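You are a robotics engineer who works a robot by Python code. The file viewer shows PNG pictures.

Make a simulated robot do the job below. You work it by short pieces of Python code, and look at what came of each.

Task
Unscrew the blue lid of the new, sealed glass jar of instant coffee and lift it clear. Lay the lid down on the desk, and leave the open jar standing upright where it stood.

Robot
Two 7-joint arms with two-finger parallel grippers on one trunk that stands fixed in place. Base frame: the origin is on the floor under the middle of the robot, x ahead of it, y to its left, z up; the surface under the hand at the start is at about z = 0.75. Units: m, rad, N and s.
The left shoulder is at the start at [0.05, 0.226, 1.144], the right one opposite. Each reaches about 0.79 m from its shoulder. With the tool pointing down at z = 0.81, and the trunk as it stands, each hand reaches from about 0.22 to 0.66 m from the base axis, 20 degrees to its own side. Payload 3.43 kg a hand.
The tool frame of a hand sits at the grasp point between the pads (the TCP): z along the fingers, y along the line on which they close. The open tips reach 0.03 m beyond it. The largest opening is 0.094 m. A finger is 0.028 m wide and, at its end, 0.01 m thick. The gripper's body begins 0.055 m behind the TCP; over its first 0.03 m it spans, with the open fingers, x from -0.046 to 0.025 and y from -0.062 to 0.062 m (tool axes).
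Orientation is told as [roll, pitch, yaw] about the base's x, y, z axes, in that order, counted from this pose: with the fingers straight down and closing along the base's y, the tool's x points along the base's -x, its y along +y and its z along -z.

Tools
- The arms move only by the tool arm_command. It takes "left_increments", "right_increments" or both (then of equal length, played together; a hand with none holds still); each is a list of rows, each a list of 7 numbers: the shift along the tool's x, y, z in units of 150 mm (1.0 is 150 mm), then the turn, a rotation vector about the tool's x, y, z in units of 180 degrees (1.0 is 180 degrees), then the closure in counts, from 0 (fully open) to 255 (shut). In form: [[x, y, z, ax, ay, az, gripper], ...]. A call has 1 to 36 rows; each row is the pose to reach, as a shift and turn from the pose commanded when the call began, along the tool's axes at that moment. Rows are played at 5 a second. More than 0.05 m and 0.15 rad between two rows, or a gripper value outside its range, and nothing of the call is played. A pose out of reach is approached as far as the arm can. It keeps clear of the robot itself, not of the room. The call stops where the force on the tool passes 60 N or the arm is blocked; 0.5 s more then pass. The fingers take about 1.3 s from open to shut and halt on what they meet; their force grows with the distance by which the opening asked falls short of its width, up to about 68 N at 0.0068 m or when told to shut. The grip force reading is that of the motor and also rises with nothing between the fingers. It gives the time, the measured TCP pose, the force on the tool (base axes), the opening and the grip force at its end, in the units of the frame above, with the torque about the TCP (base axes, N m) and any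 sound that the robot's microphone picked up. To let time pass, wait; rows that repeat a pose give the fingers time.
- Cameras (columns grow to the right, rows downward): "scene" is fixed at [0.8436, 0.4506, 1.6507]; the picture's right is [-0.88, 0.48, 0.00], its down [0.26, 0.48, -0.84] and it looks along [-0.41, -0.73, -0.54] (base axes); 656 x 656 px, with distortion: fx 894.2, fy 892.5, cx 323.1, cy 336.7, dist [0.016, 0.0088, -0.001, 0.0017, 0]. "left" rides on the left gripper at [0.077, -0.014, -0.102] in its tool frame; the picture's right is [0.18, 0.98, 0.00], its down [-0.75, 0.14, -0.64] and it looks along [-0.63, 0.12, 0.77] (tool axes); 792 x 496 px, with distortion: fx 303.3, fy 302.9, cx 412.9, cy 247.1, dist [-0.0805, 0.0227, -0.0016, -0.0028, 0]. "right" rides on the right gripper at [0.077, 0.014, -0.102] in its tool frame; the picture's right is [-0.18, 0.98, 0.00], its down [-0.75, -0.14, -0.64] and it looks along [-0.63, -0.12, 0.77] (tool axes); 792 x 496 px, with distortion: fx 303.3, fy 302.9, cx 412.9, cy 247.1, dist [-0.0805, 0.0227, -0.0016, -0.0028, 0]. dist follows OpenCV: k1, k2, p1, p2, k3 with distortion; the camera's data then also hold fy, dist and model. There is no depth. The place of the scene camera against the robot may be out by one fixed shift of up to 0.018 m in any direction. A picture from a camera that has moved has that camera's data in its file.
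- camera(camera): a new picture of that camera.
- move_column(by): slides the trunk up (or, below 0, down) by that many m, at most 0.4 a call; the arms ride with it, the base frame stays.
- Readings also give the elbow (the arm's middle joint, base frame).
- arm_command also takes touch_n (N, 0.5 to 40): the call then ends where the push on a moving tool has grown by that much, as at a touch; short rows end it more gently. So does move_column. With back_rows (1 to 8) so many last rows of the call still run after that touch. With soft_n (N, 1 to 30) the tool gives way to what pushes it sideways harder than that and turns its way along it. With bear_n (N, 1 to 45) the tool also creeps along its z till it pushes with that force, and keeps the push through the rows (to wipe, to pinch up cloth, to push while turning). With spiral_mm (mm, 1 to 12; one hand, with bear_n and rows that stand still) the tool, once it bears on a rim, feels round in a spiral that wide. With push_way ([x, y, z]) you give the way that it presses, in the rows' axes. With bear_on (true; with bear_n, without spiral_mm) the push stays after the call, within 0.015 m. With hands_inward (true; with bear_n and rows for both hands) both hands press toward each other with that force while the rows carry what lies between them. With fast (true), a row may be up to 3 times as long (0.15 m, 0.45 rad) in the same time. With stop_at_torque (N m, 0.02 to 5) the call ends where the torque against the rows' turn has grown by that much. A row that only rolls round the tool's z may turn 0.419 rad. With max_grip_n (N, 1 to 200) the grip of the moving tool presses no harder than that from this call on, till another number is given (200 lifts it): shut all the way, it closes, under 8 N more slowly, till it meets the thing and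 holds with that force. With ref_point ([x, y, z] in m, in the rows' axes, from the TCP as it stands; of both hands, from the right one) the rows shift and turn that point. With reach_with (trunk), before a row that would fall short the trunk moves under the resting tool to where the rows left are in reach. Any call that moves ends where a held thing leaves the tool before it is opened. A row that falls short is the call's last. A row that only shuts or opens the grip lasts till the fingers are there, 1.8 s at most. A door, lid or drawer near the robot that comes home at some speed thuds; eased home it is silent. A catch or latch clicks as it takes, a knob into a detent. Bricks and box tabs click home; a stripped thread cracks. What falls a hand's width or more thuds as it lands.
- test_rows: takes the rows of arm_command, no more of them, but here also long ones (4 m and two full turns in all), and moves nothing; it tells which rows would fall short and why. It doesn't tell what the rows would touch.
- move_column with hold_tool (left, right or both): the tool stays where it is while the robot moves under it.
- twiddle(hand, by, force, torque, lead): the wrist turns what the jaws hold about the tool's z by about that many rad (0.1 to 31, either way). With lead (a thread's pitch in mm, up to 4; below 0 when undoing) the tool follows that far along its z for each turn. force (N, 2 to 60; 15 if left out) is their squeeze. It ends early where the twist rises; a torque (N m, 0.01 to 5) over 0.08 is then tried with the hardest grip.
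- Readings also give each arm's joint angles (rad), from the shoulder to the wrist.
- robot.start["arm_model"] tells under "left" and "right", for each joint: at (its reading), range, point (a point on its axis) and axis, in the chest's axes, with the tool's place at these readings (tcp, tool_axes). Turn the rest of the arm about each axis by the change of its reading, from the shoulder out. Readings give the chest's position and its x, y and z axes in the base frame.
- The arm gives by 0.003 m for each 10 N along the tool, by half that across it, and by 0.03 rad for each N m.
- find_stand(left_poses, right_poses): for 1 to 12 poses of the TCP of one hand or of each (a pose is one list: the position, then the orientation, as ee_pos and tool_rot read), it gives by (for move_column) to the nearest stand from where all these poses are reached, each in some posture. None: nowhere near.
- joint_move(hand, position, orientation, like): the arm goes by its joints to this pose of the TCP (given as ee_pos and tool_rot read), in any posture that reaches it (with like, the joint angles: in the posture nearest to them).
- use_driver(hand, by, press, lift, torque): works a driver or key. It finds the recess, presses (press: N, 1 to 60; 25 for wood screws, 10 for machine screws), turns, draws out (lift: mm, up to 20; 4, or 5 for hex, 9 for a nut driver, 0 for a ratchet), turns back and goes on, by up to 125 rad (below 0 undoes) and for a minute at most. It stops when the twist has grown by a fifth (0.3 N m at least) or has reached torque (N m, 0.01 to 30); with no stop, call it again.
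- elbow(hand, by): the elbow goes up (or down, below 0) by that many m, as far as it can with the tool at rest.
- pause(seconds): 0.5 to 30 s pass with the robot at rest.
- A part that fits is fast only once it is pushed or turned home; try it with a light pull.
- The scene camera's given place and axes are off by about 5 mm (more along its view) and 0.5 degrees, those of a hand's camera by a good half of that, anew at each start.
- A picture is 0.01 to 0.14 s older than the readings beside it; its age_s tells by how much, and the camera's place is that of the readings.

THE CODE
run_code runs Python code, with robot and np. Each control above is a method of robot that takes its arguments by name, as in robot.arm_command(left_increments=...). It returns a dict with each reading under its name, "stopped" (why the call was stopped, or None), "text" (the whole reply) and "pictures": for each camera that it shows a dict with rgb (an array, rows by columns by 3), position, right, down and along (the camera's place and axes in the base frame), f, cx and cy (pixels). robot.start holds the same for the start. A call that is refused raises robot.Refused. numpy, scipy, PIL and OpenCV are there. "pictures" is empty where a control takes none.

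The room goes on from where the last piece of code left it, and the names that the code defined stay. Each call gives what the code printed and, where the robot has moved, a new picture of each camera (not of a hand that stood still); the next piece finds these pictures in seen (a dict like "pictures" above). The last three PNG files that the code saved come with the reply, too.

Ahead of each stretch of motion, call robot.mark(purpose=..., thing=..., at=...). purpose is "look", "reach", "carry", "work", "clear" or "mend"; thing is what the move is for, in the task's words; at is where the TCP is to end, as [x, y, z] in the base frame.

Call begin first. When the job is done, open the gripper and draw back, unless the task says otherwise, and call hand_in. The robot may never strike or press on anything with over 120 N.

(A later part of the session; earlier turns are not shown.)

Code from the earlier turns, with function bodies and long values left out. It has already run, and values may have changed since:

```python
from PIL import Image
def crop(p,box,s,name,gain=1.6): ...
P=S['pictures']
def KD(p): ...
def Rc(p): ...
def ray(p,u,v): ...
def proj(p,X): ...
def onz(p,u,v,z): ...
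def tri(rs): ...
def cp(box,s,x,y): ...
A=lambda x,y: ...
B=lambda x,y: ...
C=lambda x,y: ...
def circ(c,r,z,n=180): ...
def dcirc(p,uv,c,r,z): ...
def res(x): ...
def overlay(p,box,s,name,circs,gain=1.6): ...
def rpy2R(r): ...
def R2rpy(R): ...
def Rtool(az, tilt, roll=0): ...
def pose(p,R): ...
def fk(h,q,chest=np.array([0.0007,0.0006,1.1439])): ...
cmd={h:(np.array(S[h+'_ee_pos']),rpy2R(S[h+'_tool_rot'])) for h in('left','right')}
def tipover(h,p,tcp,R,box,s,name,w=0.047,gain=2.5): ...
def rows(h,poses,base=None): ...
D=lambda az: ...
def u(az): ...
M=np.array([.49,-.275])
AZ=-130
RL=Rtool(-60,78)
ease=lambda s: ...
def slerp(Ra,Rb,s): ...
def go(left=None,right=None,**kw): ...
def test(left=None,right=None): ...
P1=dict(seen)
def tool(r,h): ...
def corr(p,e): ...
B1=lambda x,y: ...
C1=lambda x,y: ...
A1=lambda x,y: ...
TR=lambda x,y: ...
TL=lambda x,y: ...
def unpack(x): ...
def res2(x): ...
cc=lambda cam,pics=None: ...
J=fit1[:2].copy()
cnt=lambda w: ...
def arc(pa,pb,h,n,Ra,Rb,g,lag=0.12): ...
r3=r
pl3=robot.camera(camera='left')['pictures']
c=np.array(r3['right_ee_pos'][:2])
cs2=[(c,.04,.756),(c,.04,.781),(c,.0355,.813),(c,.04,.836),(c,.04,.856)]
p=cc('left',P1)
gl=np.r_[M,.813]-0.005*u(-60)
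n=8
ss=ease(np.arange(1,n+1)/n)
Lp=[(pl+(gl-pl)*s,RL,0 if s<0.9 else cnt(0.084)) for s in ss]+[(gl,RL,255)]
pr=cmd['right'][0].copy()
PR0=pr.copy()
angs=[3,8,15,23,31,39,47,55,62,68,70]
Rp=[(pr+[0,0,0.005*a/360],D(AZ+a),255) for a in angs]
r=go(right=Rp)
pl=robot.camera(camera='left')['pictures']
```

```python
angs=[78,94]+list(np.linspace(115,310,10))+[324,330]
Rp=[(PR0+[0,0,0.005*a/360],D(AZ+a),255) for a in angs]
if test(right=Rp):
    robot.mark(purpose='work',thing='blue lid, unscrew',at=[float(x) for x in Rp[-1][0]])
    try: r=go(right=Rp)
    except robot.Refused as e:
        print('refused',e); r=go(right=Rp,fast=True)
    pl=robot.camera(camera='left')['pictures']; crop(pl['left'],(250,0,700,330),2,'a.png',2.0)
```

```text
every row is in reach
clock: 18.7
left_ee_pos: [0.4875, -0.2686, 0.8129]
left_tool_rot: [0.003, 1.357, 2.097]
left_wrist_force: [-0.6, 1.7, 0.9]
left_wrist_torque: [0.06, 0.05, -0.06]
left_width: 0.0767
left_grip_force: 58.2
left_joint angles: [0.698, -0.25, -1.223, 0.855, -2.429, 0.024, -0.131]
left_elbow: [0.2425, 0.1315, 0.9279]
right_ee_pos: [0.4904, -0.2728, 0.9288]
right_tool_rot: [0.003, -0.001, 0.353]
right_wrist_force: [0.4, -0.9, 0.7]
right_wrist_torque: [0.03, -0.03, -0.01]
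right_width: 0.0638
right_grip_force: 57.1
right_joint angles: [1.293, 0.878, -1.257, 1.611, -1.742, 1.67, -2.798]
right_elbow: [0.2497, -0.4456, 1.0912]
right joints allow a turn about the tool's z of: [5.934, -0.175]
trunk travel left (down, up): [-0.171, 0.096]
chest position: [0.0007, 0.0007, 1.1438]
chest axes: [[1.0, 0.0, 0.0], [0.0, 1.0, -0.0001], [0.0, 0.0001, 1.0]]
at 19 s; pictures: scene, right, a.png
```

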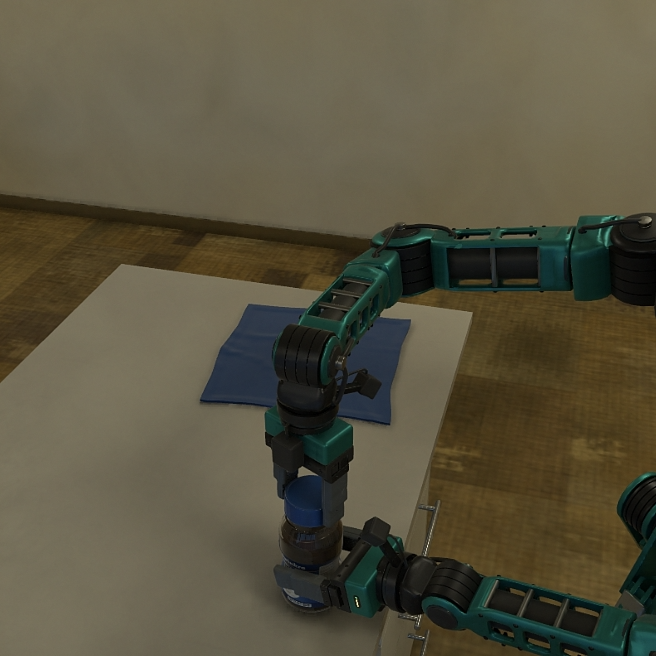

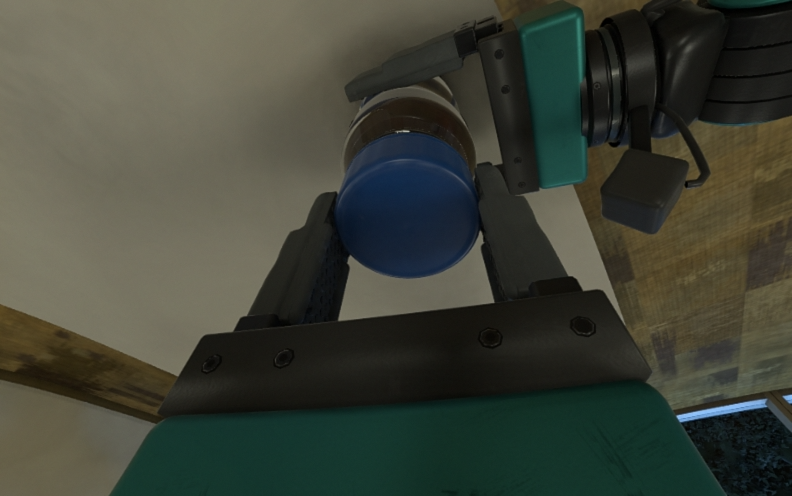

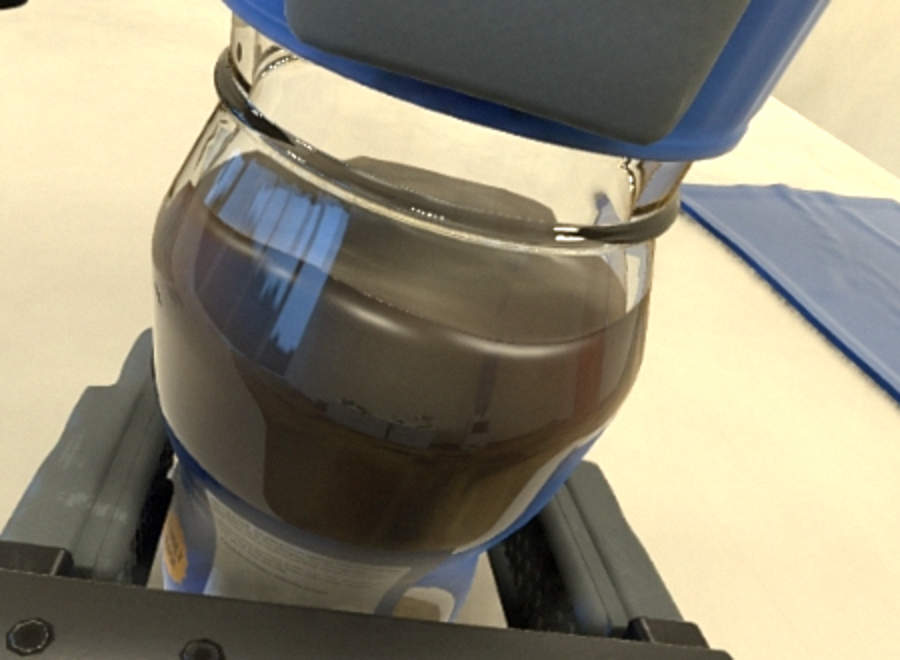

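```python
r5=r; pr,Rr=cmd['right']; PR1=pr.copy()
Rp=[(pr+[0,0,dz],Rr,255) for dz in (.001,.002,.0032,.0045,.006,.009,.014,.019,.024,.029,.034)]
robot.mark(purpose='work',thing='blue lid, lift it clear',at=[float(x) for x in Rp[-1][0]])
r=go(right=Rp,touch_n=5)
pl=robot.camera(camera='left')['pictures']; crop(pl['left'],(250,0,700,330),2,'a.png',2.0)
```

```text
clock: 21.2
left_ee_pos: [0.4876, -0.2687, 0.8129]
left_tool_rot: [0.005, 1.356, 2.103]
left_wrist_force: [-0.2, 2.0, 0.4]
left_wrist_torque: [0.09, 0.11, -0.05]
left_width: 0.0767
left_grip_force: 58.4
left_joint angles: [0.698, -0.25, -1.223, 0.853, -2.428, 0.026, -0.129]
left_elbow: [0.2397, 0.1327, 0.9233]
right_ee_pos: [0.49, -0.2737, 0.9625]
right_tool_rot: [0.001, -0.004, 0.348]
right_wrist_force: [0.1, -0.4, 0.1]
right_wrist_torque: [-0.02, 0.01, 0.02]
right_width: 0.0638
right_grip_force: 57.0
right_joint angles: [1.351, 0.874, -1.23, 1.614, -1.705, 1.742, -2.787]
right_elbow: [0.2553, -0.4461, 1.104]
right joints allow a turn about the tool's z of: [5.76, -0.175]
trunk travel left (down, up): [-0.171, 0.096]
chest position: [0.0007, 0.0007, 1.1438]
chest axes: [[1.0, 0.0, 0.0], [0.0, 1.0, -0.0001], [0.0, 0.0001, 1.0]]
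at 21 s; pictures: scene, right, a.png
```

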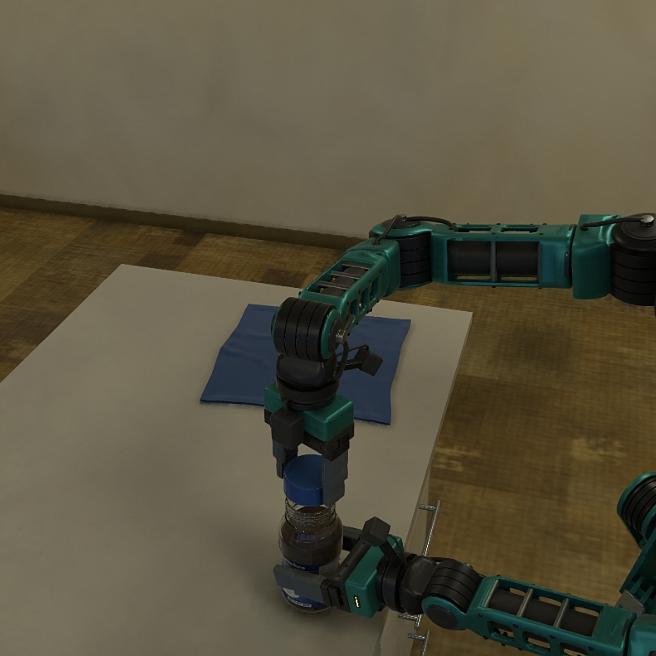

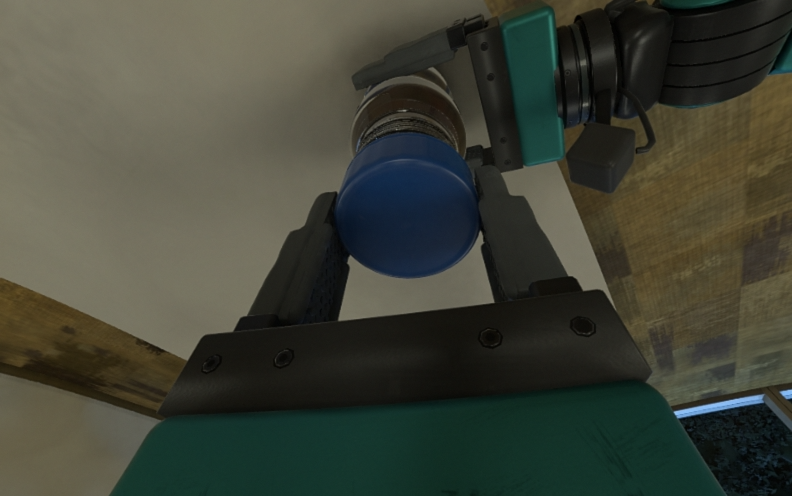

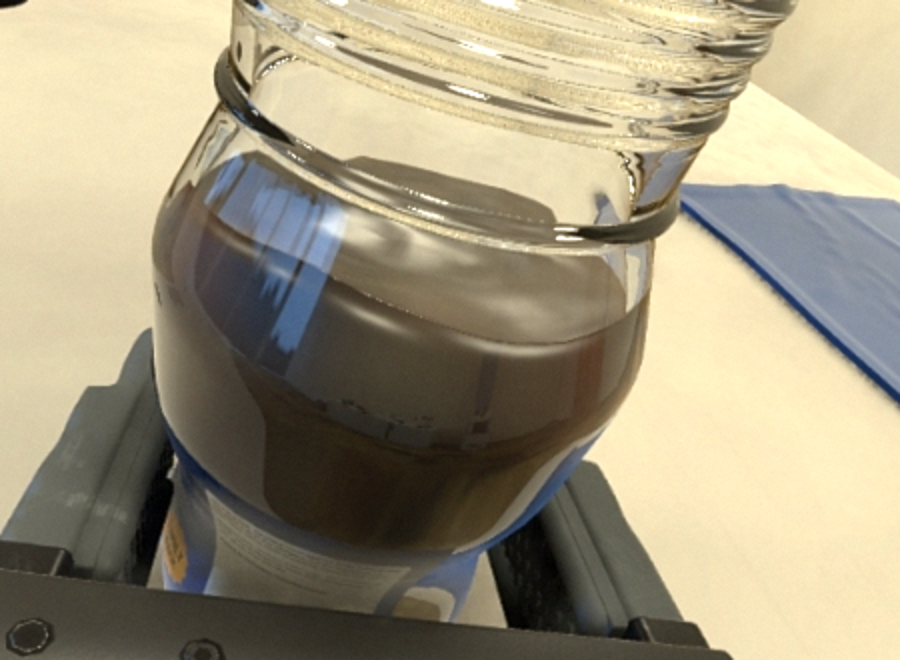

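```python
def bez(pts,s):
    pts=[np.array(p,float) for p in pts]
    while len(pts)>1: pts=[a+(b-a)*s for a,b in zip(pts,pts[1:])]
    return pts[0]
L=np.array([.395,-.425]); AZ2=140; pr,Rr=cmd['right']
ctrl=[pr,np.r_[(M+L)/2,pr[2]+.02],np.r_[L,pr[2]+.01],np.r_[L,.88],np.r_[L,.793]]
n=13; ss=ease(np.arange(1,n+1)/n)
Rp=[(bez(ctrl,s),D(200+(AZ2-200)*s),255) for s in ss]
print([(round(np.linalg.norm(p[:2]-M),3),round(p[2]-.035,3)) for p,_,_ in Rp])
if test(right=Rp):
    robot.mark(purpose='carry',thing='blue lid, onto the desk',at=[.395,-.425,.785])
    r=go(right=Rp)
    if not r['stopped']:
        r=go(right=[(np.r_[L,z],D(AZ2),255) for z in (.790,.7875,.786,.7845,.783,.7815,.780)],touch_n=2.5)
```

```text
[(np.float64(0.005), np.float64(0.927)), (np.float64(0.02), np.float64(0.93)), (np.float64(0.044), np.float64(0.933)), (np.float64(0.074), np.float64(0.933)), (np.float64(0.105), np.float64(0.928)), (np.float64(0.133), np.float64(0.914)), (np.float64(0.154), np.float64(0.892)), (np.float64(0.168), np.float64(0.863)), (np.float64(0.174), np.float64(0.831)), (np.float64(0.177), np.float64(0.802)), (np.float64(0.177), np.float64(0.778)), (np.float64(0.178), np.float64(0.763)), (np.float64(0.178), np.float64(0.758))]
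every row is in reach
clock: 24.3
left_ee_pos: [0.4875, -0.2687, 0.8129]
left_tool_rot: [0.011, 1.355, 2.104]
left_wrist_force: [-0.4, 1.6, 0.3]
left_wrist_torque: [0.1, 0.12, -0.04]
left_width: 0.0767
left_grip_force: 58.5
left_joint angles: [0.698, -0.25, -1.223, 0.855, -2.428, 0.026, -0.131]
left_elbow: [0.2397, 0.1327, 0.9233]
right_ee_pos: [0.3957, -0.4234, 0.7964]
right_tool_rot: [-0.001, 0.003, -0.7]
right_wrist_force: [-0.3, 0.0, 0.4]
right_wrist_torque: [0.01, 0.0, 0.02]
right_width: 0.0638
right_grip_force: 57.0
right_joint angles: [0.925, 1.297, -1.309, 1.681, -1.784, 1.232, -2.044]
right_elbow: [0.1339, -0.5126, 1.0846]
right joints allow a turn about the tool's z of: [5.061, -0.873]
trunk travel left (down, up): [-0.171, 0.096]
chest position: [0.0007, 0.0007, 1.1438]
chest axes: [[1.0, 0.0, -0.0001], [0.0, 1.0, -0.0001], [0.0001, 0.0001, 1.0]]
clock: 26.2
left_ee_pos: [0.4877, -0.2688, 0.8128]
left_tool_rot: [0.018, 1.355, 2.111]
left_wrist_force: [0.3, 0.3, 0.3]
left_wrist_torque: [0.01, 0.12, 0.02]
left_width: 0.0767
left_grip_force: 58.8
left_joint angles: [0.698, -0.25, -1.22, 0.857, -2.428, 0.031, -0.131]
left_elbow: [0.2445, 0.1338, 0.925]
right_ee_pos: [0.3947, -0.4236, 0.7857]
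right_tool_rot: [-0.001, 0.003, -0.7]
right_wrist_force: [0.1, 0.0, -0.2]
right_wrist_torque: [-0.02, 0.0, -0.01]
right_width: 0.0638
right_grip_force: 57.0
right_joint angles: [0.967, 1.29, -1.384, 1.665, -1.778, 1.197, -2.042]
right_elbow: [0.1369, -0.5106, 1.0865]
right joints allow a turn about the tool's z of: [5.061, -0.873]
trunk travel left (down, up): [-0.17, 0.096]
chest position: [0.0006, -0.0004, 1.1432]
chest axes: [[1.0, 0.0, -0.0001], [0.0, 1.0, 0.0], [0.0001, 0.0, 1.0]]
stopped in row 7 (right hand): the force on the tool changed by as much as was asked; the commanded pose now lies on the row's line, as far along as the tool got
at 26 s; pictures: scene, right
```

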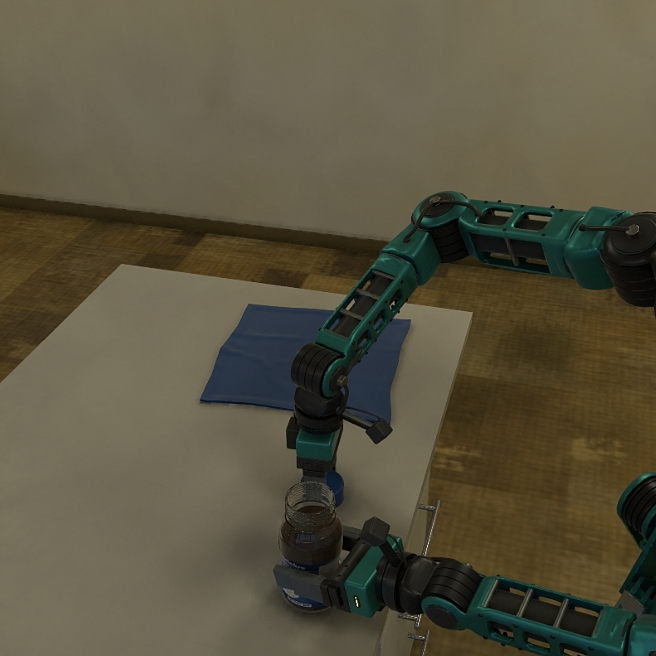

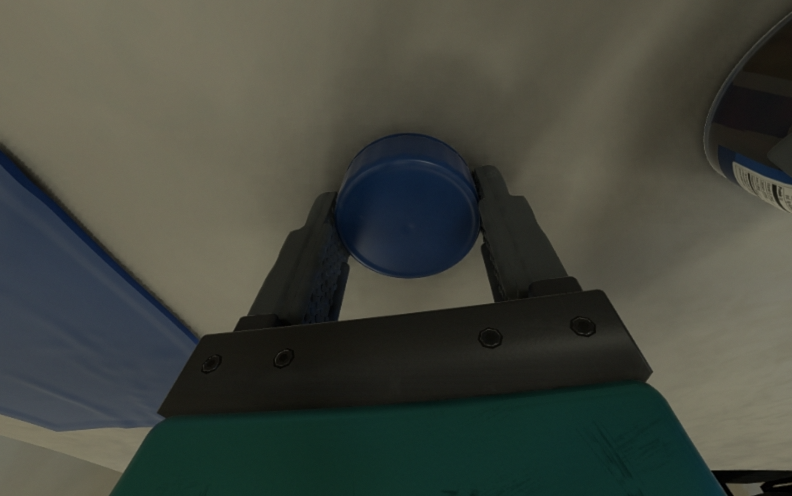

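```python
cmd['right']=(np.array(r['right_ee_pos']),D(AZ2)); pr=cmd['right'][0]; pl=cmd['left'][0]
tr_=np.r_[pr[:2],.90]; tl_=pl-0.13*u(-60)+[0,0,.03]
n=7; ss=ease(np.arange(1,n+1)/n); GO=cnt(0.082)
Rp=[(pr,D(AZ2),GO)]+[(pr+(tr_-pr)*s,D(AZ2),GO) for s in ss]
Lp=[(pl,RL,0)]+[(pl+(tl_-pl)*[s,s,s*s],RL,0) for s in ss]
if test(Lp,Rp):
    robot.mark(purpose='clear',thing='blue lid and coffee jar',at=[float(x) for x in tr_])
    r=go(Lp,Rp)
```

```text
every row is in reach
clock: 29.1
left_ee_pos: [0.4214, -0.1564, 0.8439]
left_tool_rot: [0.018, 1.353, 2.111]
left_wrist_force: [0.0, -0.4, 0.0]
left_wrist_torque: [-0.02, 0.01, 0.01]
left_width: 0.0937
left_grip_force: 0.1
left_joint angles: [0.314, 0.101, -0.937, 1.625, -2.585, 0.386, -0.239]
left_elbow: [0.1563, 0.2377, 0.8558]
right_ee_pos: [0.3934, -0.4253, 0.8991]
right_tool_rot: [-0.001, 0.002, -0.697]
right_wrist_force: [-0.1, 0.7, -0.5]
right_wrist_torque: [0.01, 0.05, 0.0]
right_width: 0.0816
right_grip_force: 0.1
right_joint angles: [1.126, 1.395, -1.246, 1.806, -1.67, 1.478, -2.039]
right_elbow: [0.1186, -0.5218, 1.1179]
left joints allow a turn about the tool's z of: [3.142, -0.524]
right joints allow a turn about the tool's z of: [5.061, -0.873]
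trunk travel left (down, up): [-0.17, 0.096]
chest position: [0.0004, -0.0003, 1.1437]
chest axes: [[1.0, 0.0, 0.0001], [0.0, 1.0, -0.0001], [-0.0001, 0.0001, 1.0]]
at 29 s; pictures: scene, right, left
```

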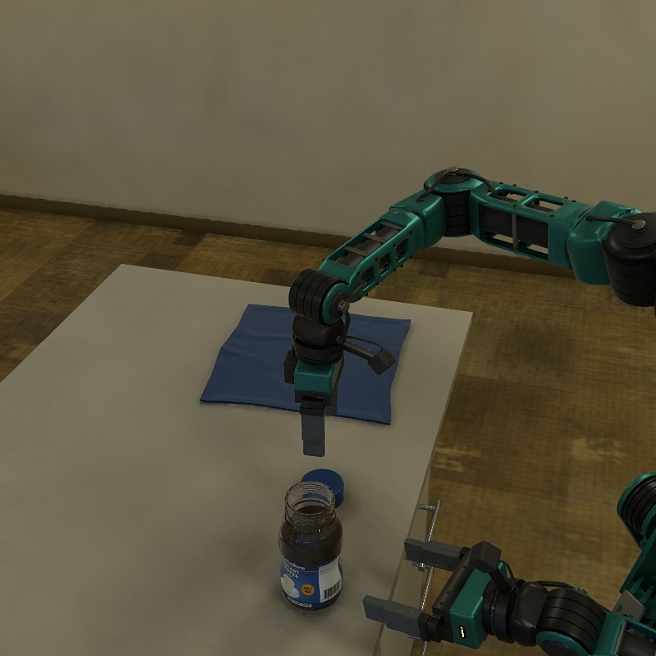

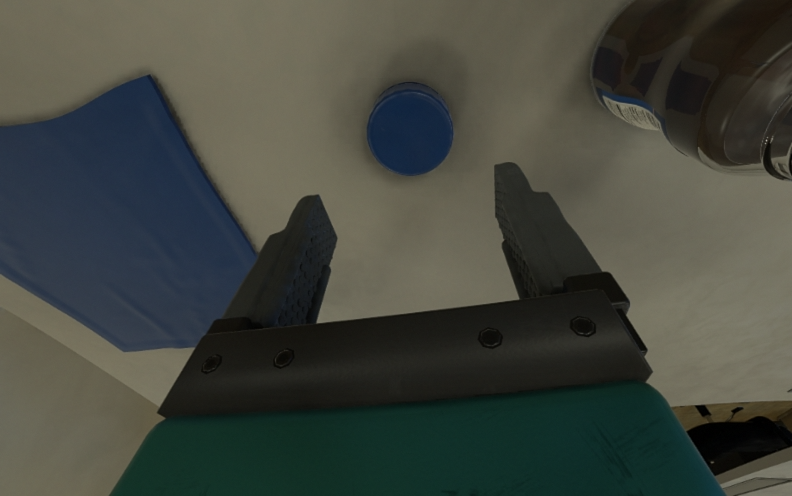

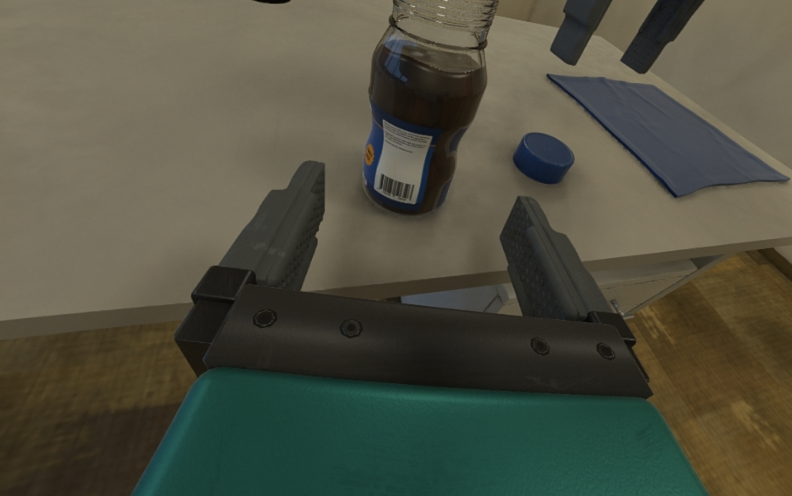

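```python
r7=r; P7=dict(seen); c=np.array([.490,-.2742])
cs=[(c,.0373,.750),(c,.04,.85),(c,.032,.884),(c,.029,.914)]
overlay(cc('scene'),(260,465,365,620),6,'a.png',cs,2.0)
overlay(cc('left'),(340,0,520,225),4,'b.png',cs,2.0)
overlay(cc('right'),(570,0,792,200),4,'c.png',cs,2.0)
```

```text
at 29 s; pictures: a.png, b.png, c.png
```

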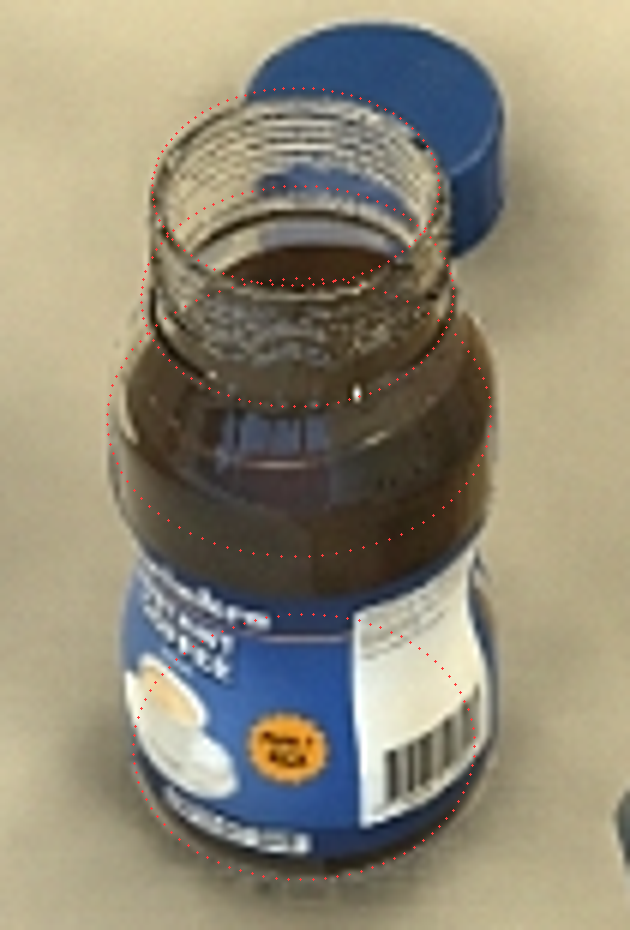

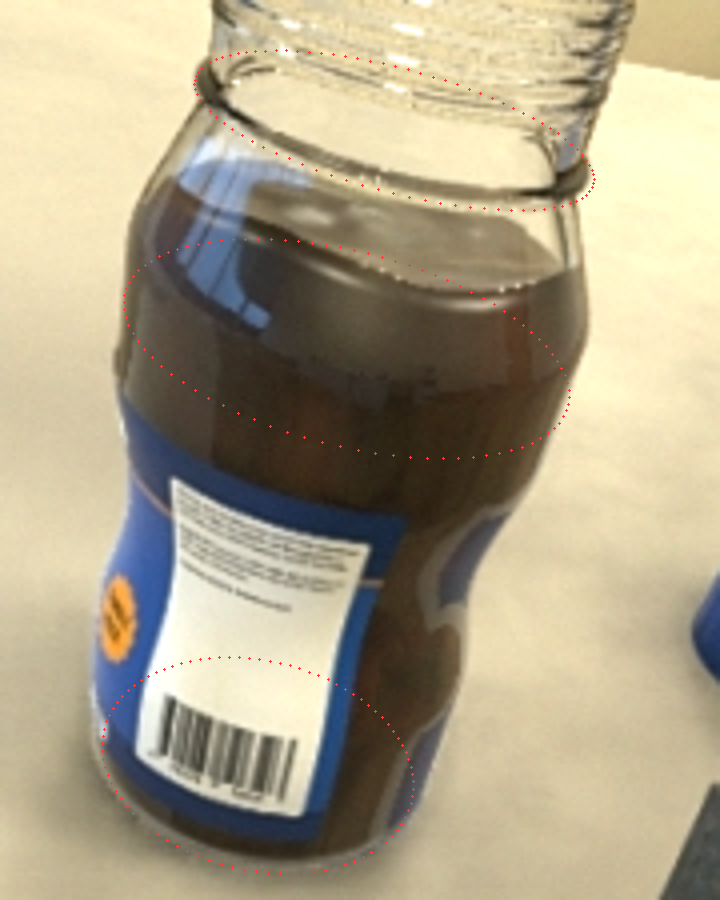

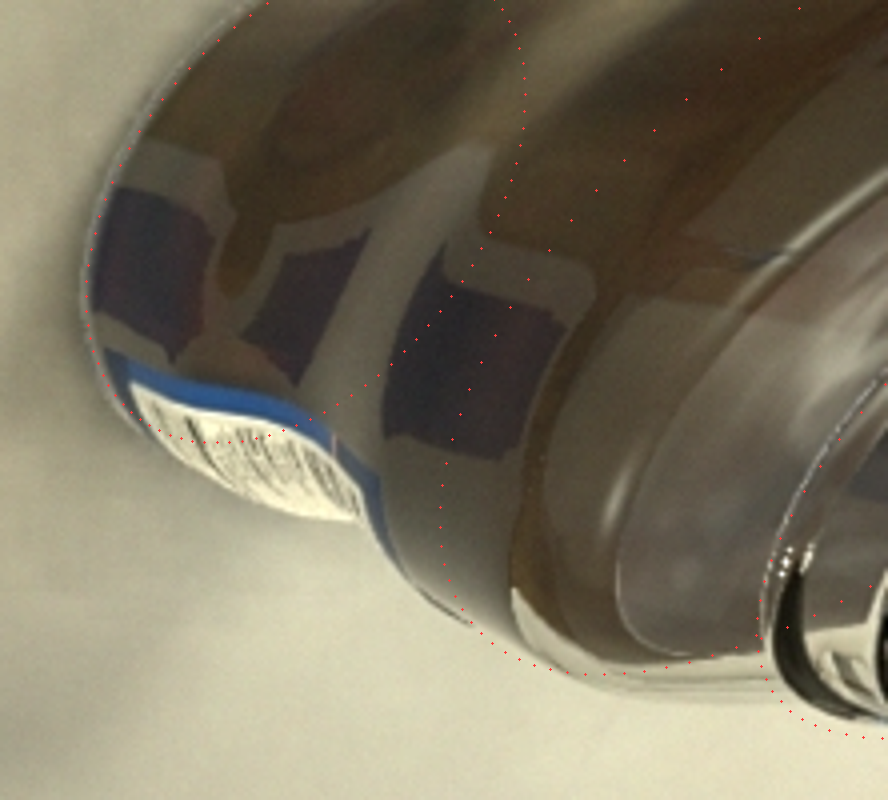

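```python
M2=np.array([.4898,-.2742]); ZN=.920
cmd['right']=(np.array(r7['right_ee_pos'])+[.0005,.0005,.0005],D(AZ2)); pr=cmd['right'][0]; tg=np.r_[M2,ZN]
fr=[.02,.10,.25,.45,.66,.84,.95,.995,1,1,1,1]
zs=[.910,.933,.956,.971,.977,.976,.970,.959,.945,.932,.923,ZN]
Rp=[(np.r_[pr[:2]+(M2-pr[:2])*a,z],D(AZ2),GO) for a,z in zip(fr,zs)]+[(tg,D(AZ2),255)]
back=arc(tg,np.r_[J,ZN],0.03,16,D(AZ2),D(AZ2),255)
if test(right=Rp+back):
    robot.mark(purpose='reach',thing='open coffee jar',at=[float(x) for x in tg])
    r=go(right=Rp,max_grip_n=35)
```

```text
every row is in reach
clock: 33.4
left_ee_pos: [0.4224, -0.1574, 0.8433]
left_tool_rot: [0.018, 1.355, 2.111]
left_wrist_force: [-0.6, 0.0, -0.2]
left_wrist_torque: [0.01, 0.01, -0.01]
left_width: 0.0937
left_grip_force: 0.1
left_joint angles: [0.316, 0.099, -0.939, 1.623, -2.585, 0.386, -0.241]
left_elbow: [0.1547, 0.2409, 0.8574]
right_ee_pos: [0.49, -0.2735, 0.9198]
right_tool_rot: [-0.004, 0.0, -0.699]
right_wrist_force: [-0.9, -1.7, -0.4]
right_wrist_torque: [-0.08, 0.02, 0.0]
right_width: 0.0587
right_grip_force: 33.6
right_joint angles: [1.279, 0.869, -1.265, 1.599, -1.756, 1.66, -1.749]
right_elbow: [0.255, -0.4461, 1.0893]
right joints allow a turn about the tool's z of: [4.887, -1.222]
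trunk travel left (down, up): [-0.17, 0.096]
chest position: [0.0004, -0.0005, 1.1431]
chest axes: [[1.0, 0.0, 0.0001], [0.0, 1.0, 0.0001], [-0.0001, -0.0001, 1.0]]
at 33 s; pictures: scene, right
```

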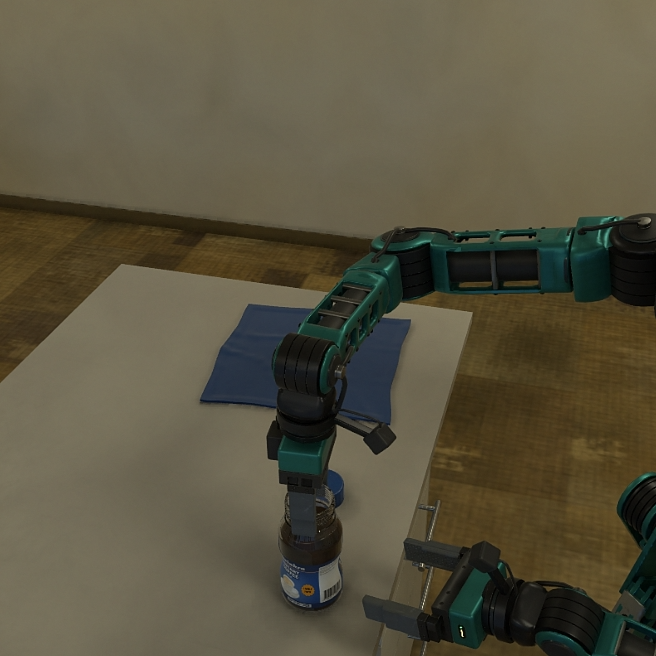

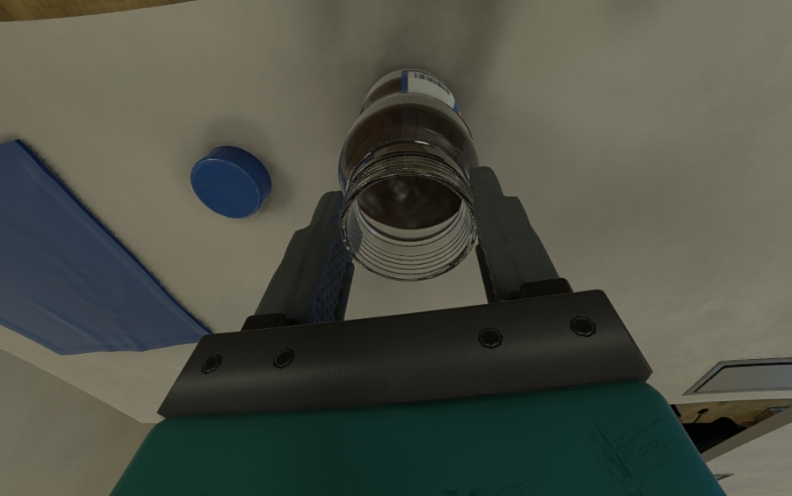

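```python
tg=np.r_[J,ZN-0.0015]
back=arc(cmd['right'][0],tg,0.03,16,D(AZ2),D(AZ2),255)
robot.mark(purpose='carry',thing='open coffee jar, back to where it stood',at=[float(x) for x in tg])
r=go(right=back)
```

```text
clock: 36.9
left_ee_pos: [0.4224, -0.1575, 0.8434]
left_tool_rot: [0.018, 1.355, 2.111]
left_wrist_force: [0.2, 0.0, 0.3]
left_wrist_torque: [0.02, 0.0, -0.02]
left_width: 0.0937
left_grip_force: 0.1
left_joint angles: [0.316, 0.099, -0.939, 1.623, -2.585, 0.386, -0.241]
left_elbow: [0.1547, 0.2409, 0.8574]
right_ee_pos: [0.5139, -0.5031, 0.9197]
right_tool_rot: [-0.001, -0.003, -0.699]
right_wrist_force: [-0.3, -1.0, -0.6]
right_wrist_torque: [-0.04, 0.02, 0.0]
right_width: 0.0587
right_grip_force: 33.3
right_joint angles: [1.306, 1.019, -1.223, 1.018, -1.752, 1.6, -2.471]
right_elbow: [0.2219, -0.4737, 1.1034]
right joints allow a turn about the tool's z of: [5.411, -0.524]
trunk travel left (down, up): [-0.17, 0.096]
chest position: [0.0004, -0.0004, 1.1433]
chest axes: [[1.0, 0.0, 0.0001], [0.0, 1.0, 0.0], [-0.0001, 0.0, 1.0]]
at 37 s; pictures: scene, right
```

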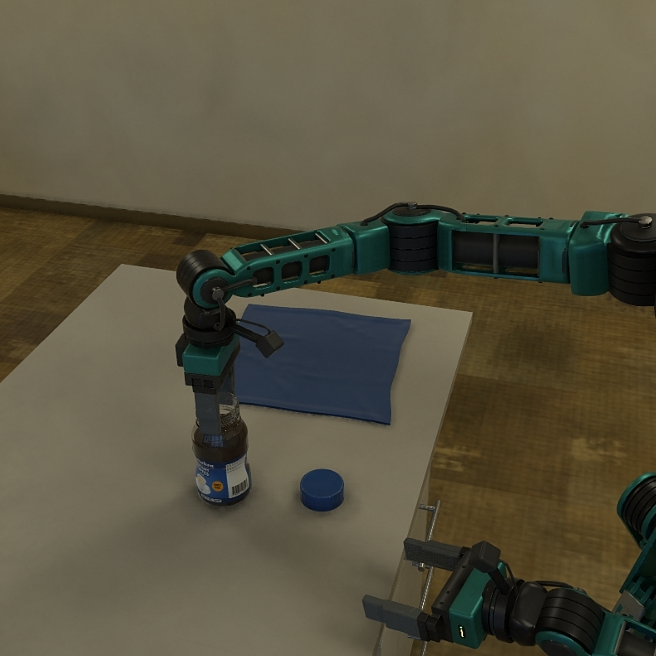

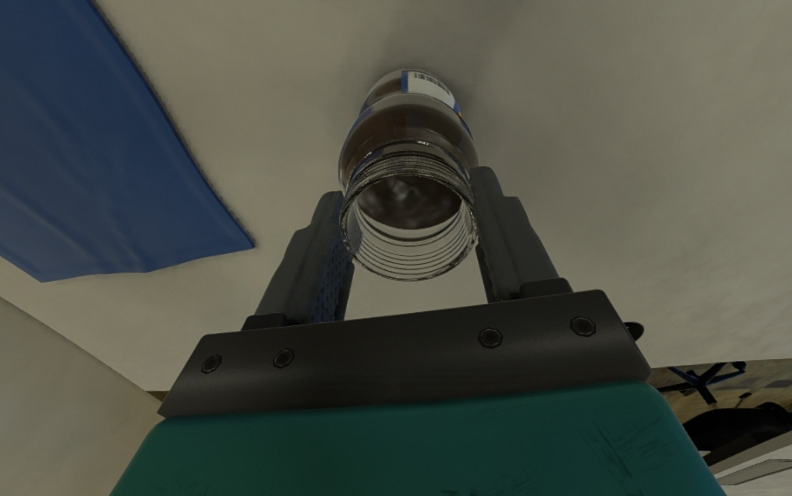

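```python
pr=cmd['right'][0]; tg=pr+[-.07,.04,.125]
ctrl=[pr,pr+[0,0,.07],pr+[0,0,.11],tg]
n=8; Rp=[(pr,D(AZ2),0)]+[(bez(ctrl,s),D(AZ2),0) for s in ease(np.arange(1,n+1)/n)]
if test(right=Rp):
    robot.mark(purpose='clear',thing='open coffee jar',at=[float(x) for x in tg])
    r=go(right=Rp)
    ps=robot.camera(camera='scene')['pictures']['scene']
    im=np.hstack([p['rgb'][290:530,170:430] for p in (P['scene'],ps)])
    Image.fromarray(np.clip(im*1.7,0,255).astype(np.uint8)).resize((1560,720),Image.BICUBIC).save('a.png')
```

```text
every row is in reach
clock: 40.4
left_ee_pos: [0.4225, -0.1573, 0.8432]
left_tool_rot: [0.018, 1.355, 2.11]
left_wrist_force: [-0.9, 0.3, 0.3]
left_wrist_torque: [-0.02, 0.03, 0.05]
left_width: 0.0937
left_grip_force: 0.1
left_joint angles: [0.316, 0.101, -0.939, 1.623, -2.585, 0.386, -0.241]
left_elbow: [0.1547, 0.2409, 0.8574]
right_ee_pos: [0.4438, -0.4608, 1.0425]
right_tool_rot: [0.0, -0.001, -0.699]
right_wrist_force: [-0.4, -0.6, 0.4]
right_wrist_torque: [-0.01, -0.03, 0.01]
right_width: 0.0936
right_grip_force: 0.0
right_joint angles: [1.461, 1.234, -1.133, 1.484, -1.639, 1.902, -2.211]
right_elbow: [0.1682, -0.5089, 1.1395]
right joints allow a turn about the tool's z of: [5.236, -0.698]
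trunk travel left (down, up): [-0.17, 0.096]
chest position: [0.0005, -0.0004, 1.1431]
chest axes: [[1.0, 0.0, 0.0], [0.0, 1.0, 0.0], [0.0, 0.0, 1.0]]
at 40 s; pictures: scene, right, a.png
```

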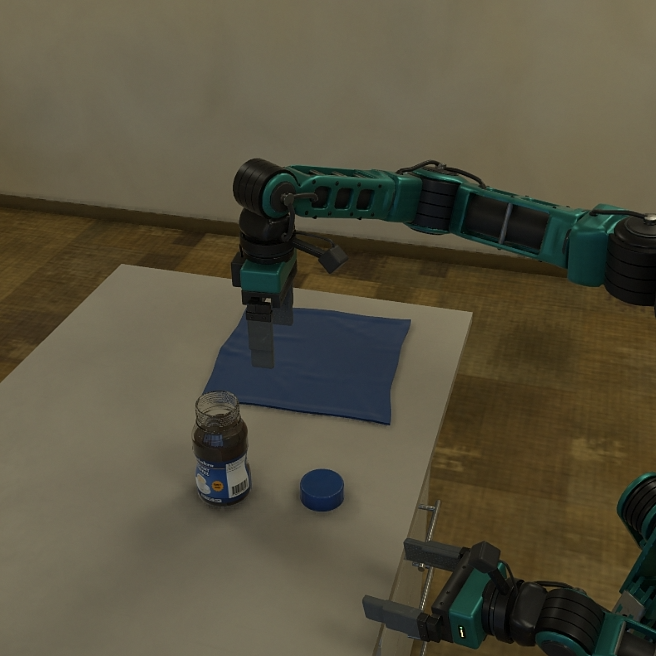

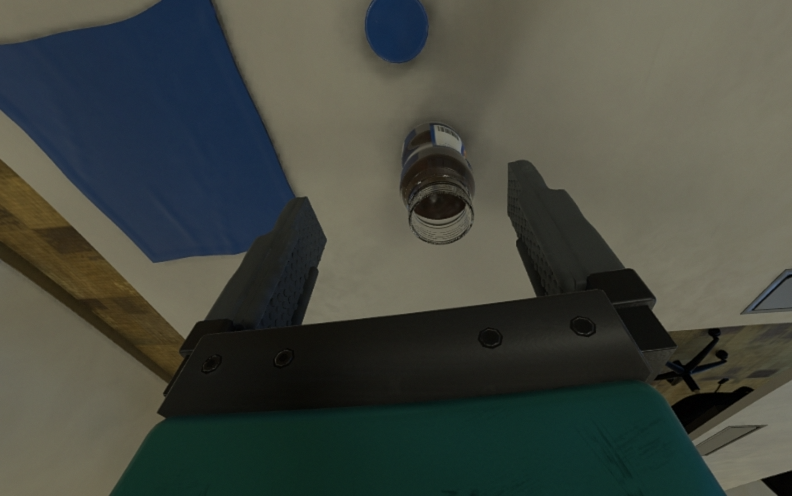

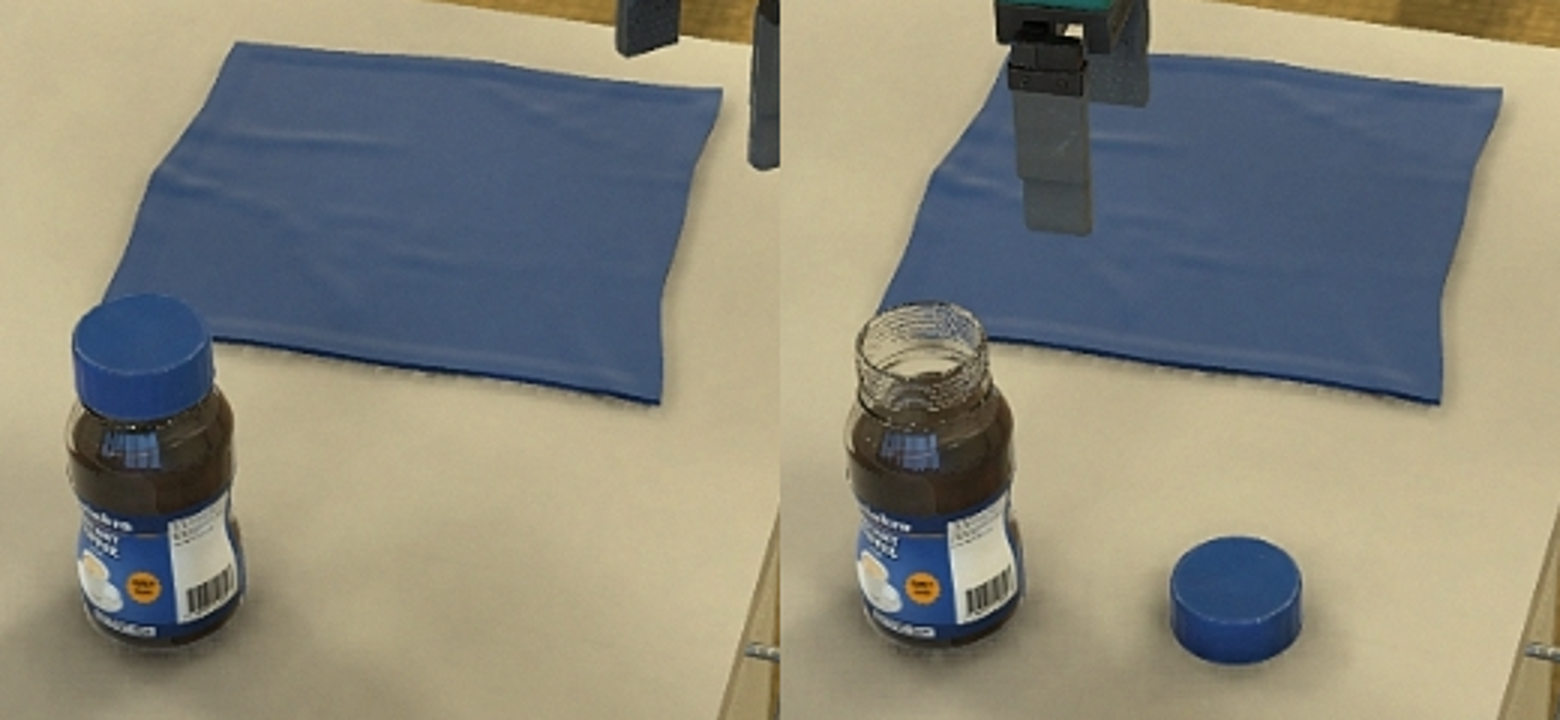

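Request:
hand_in()

```text
Handed in.
```

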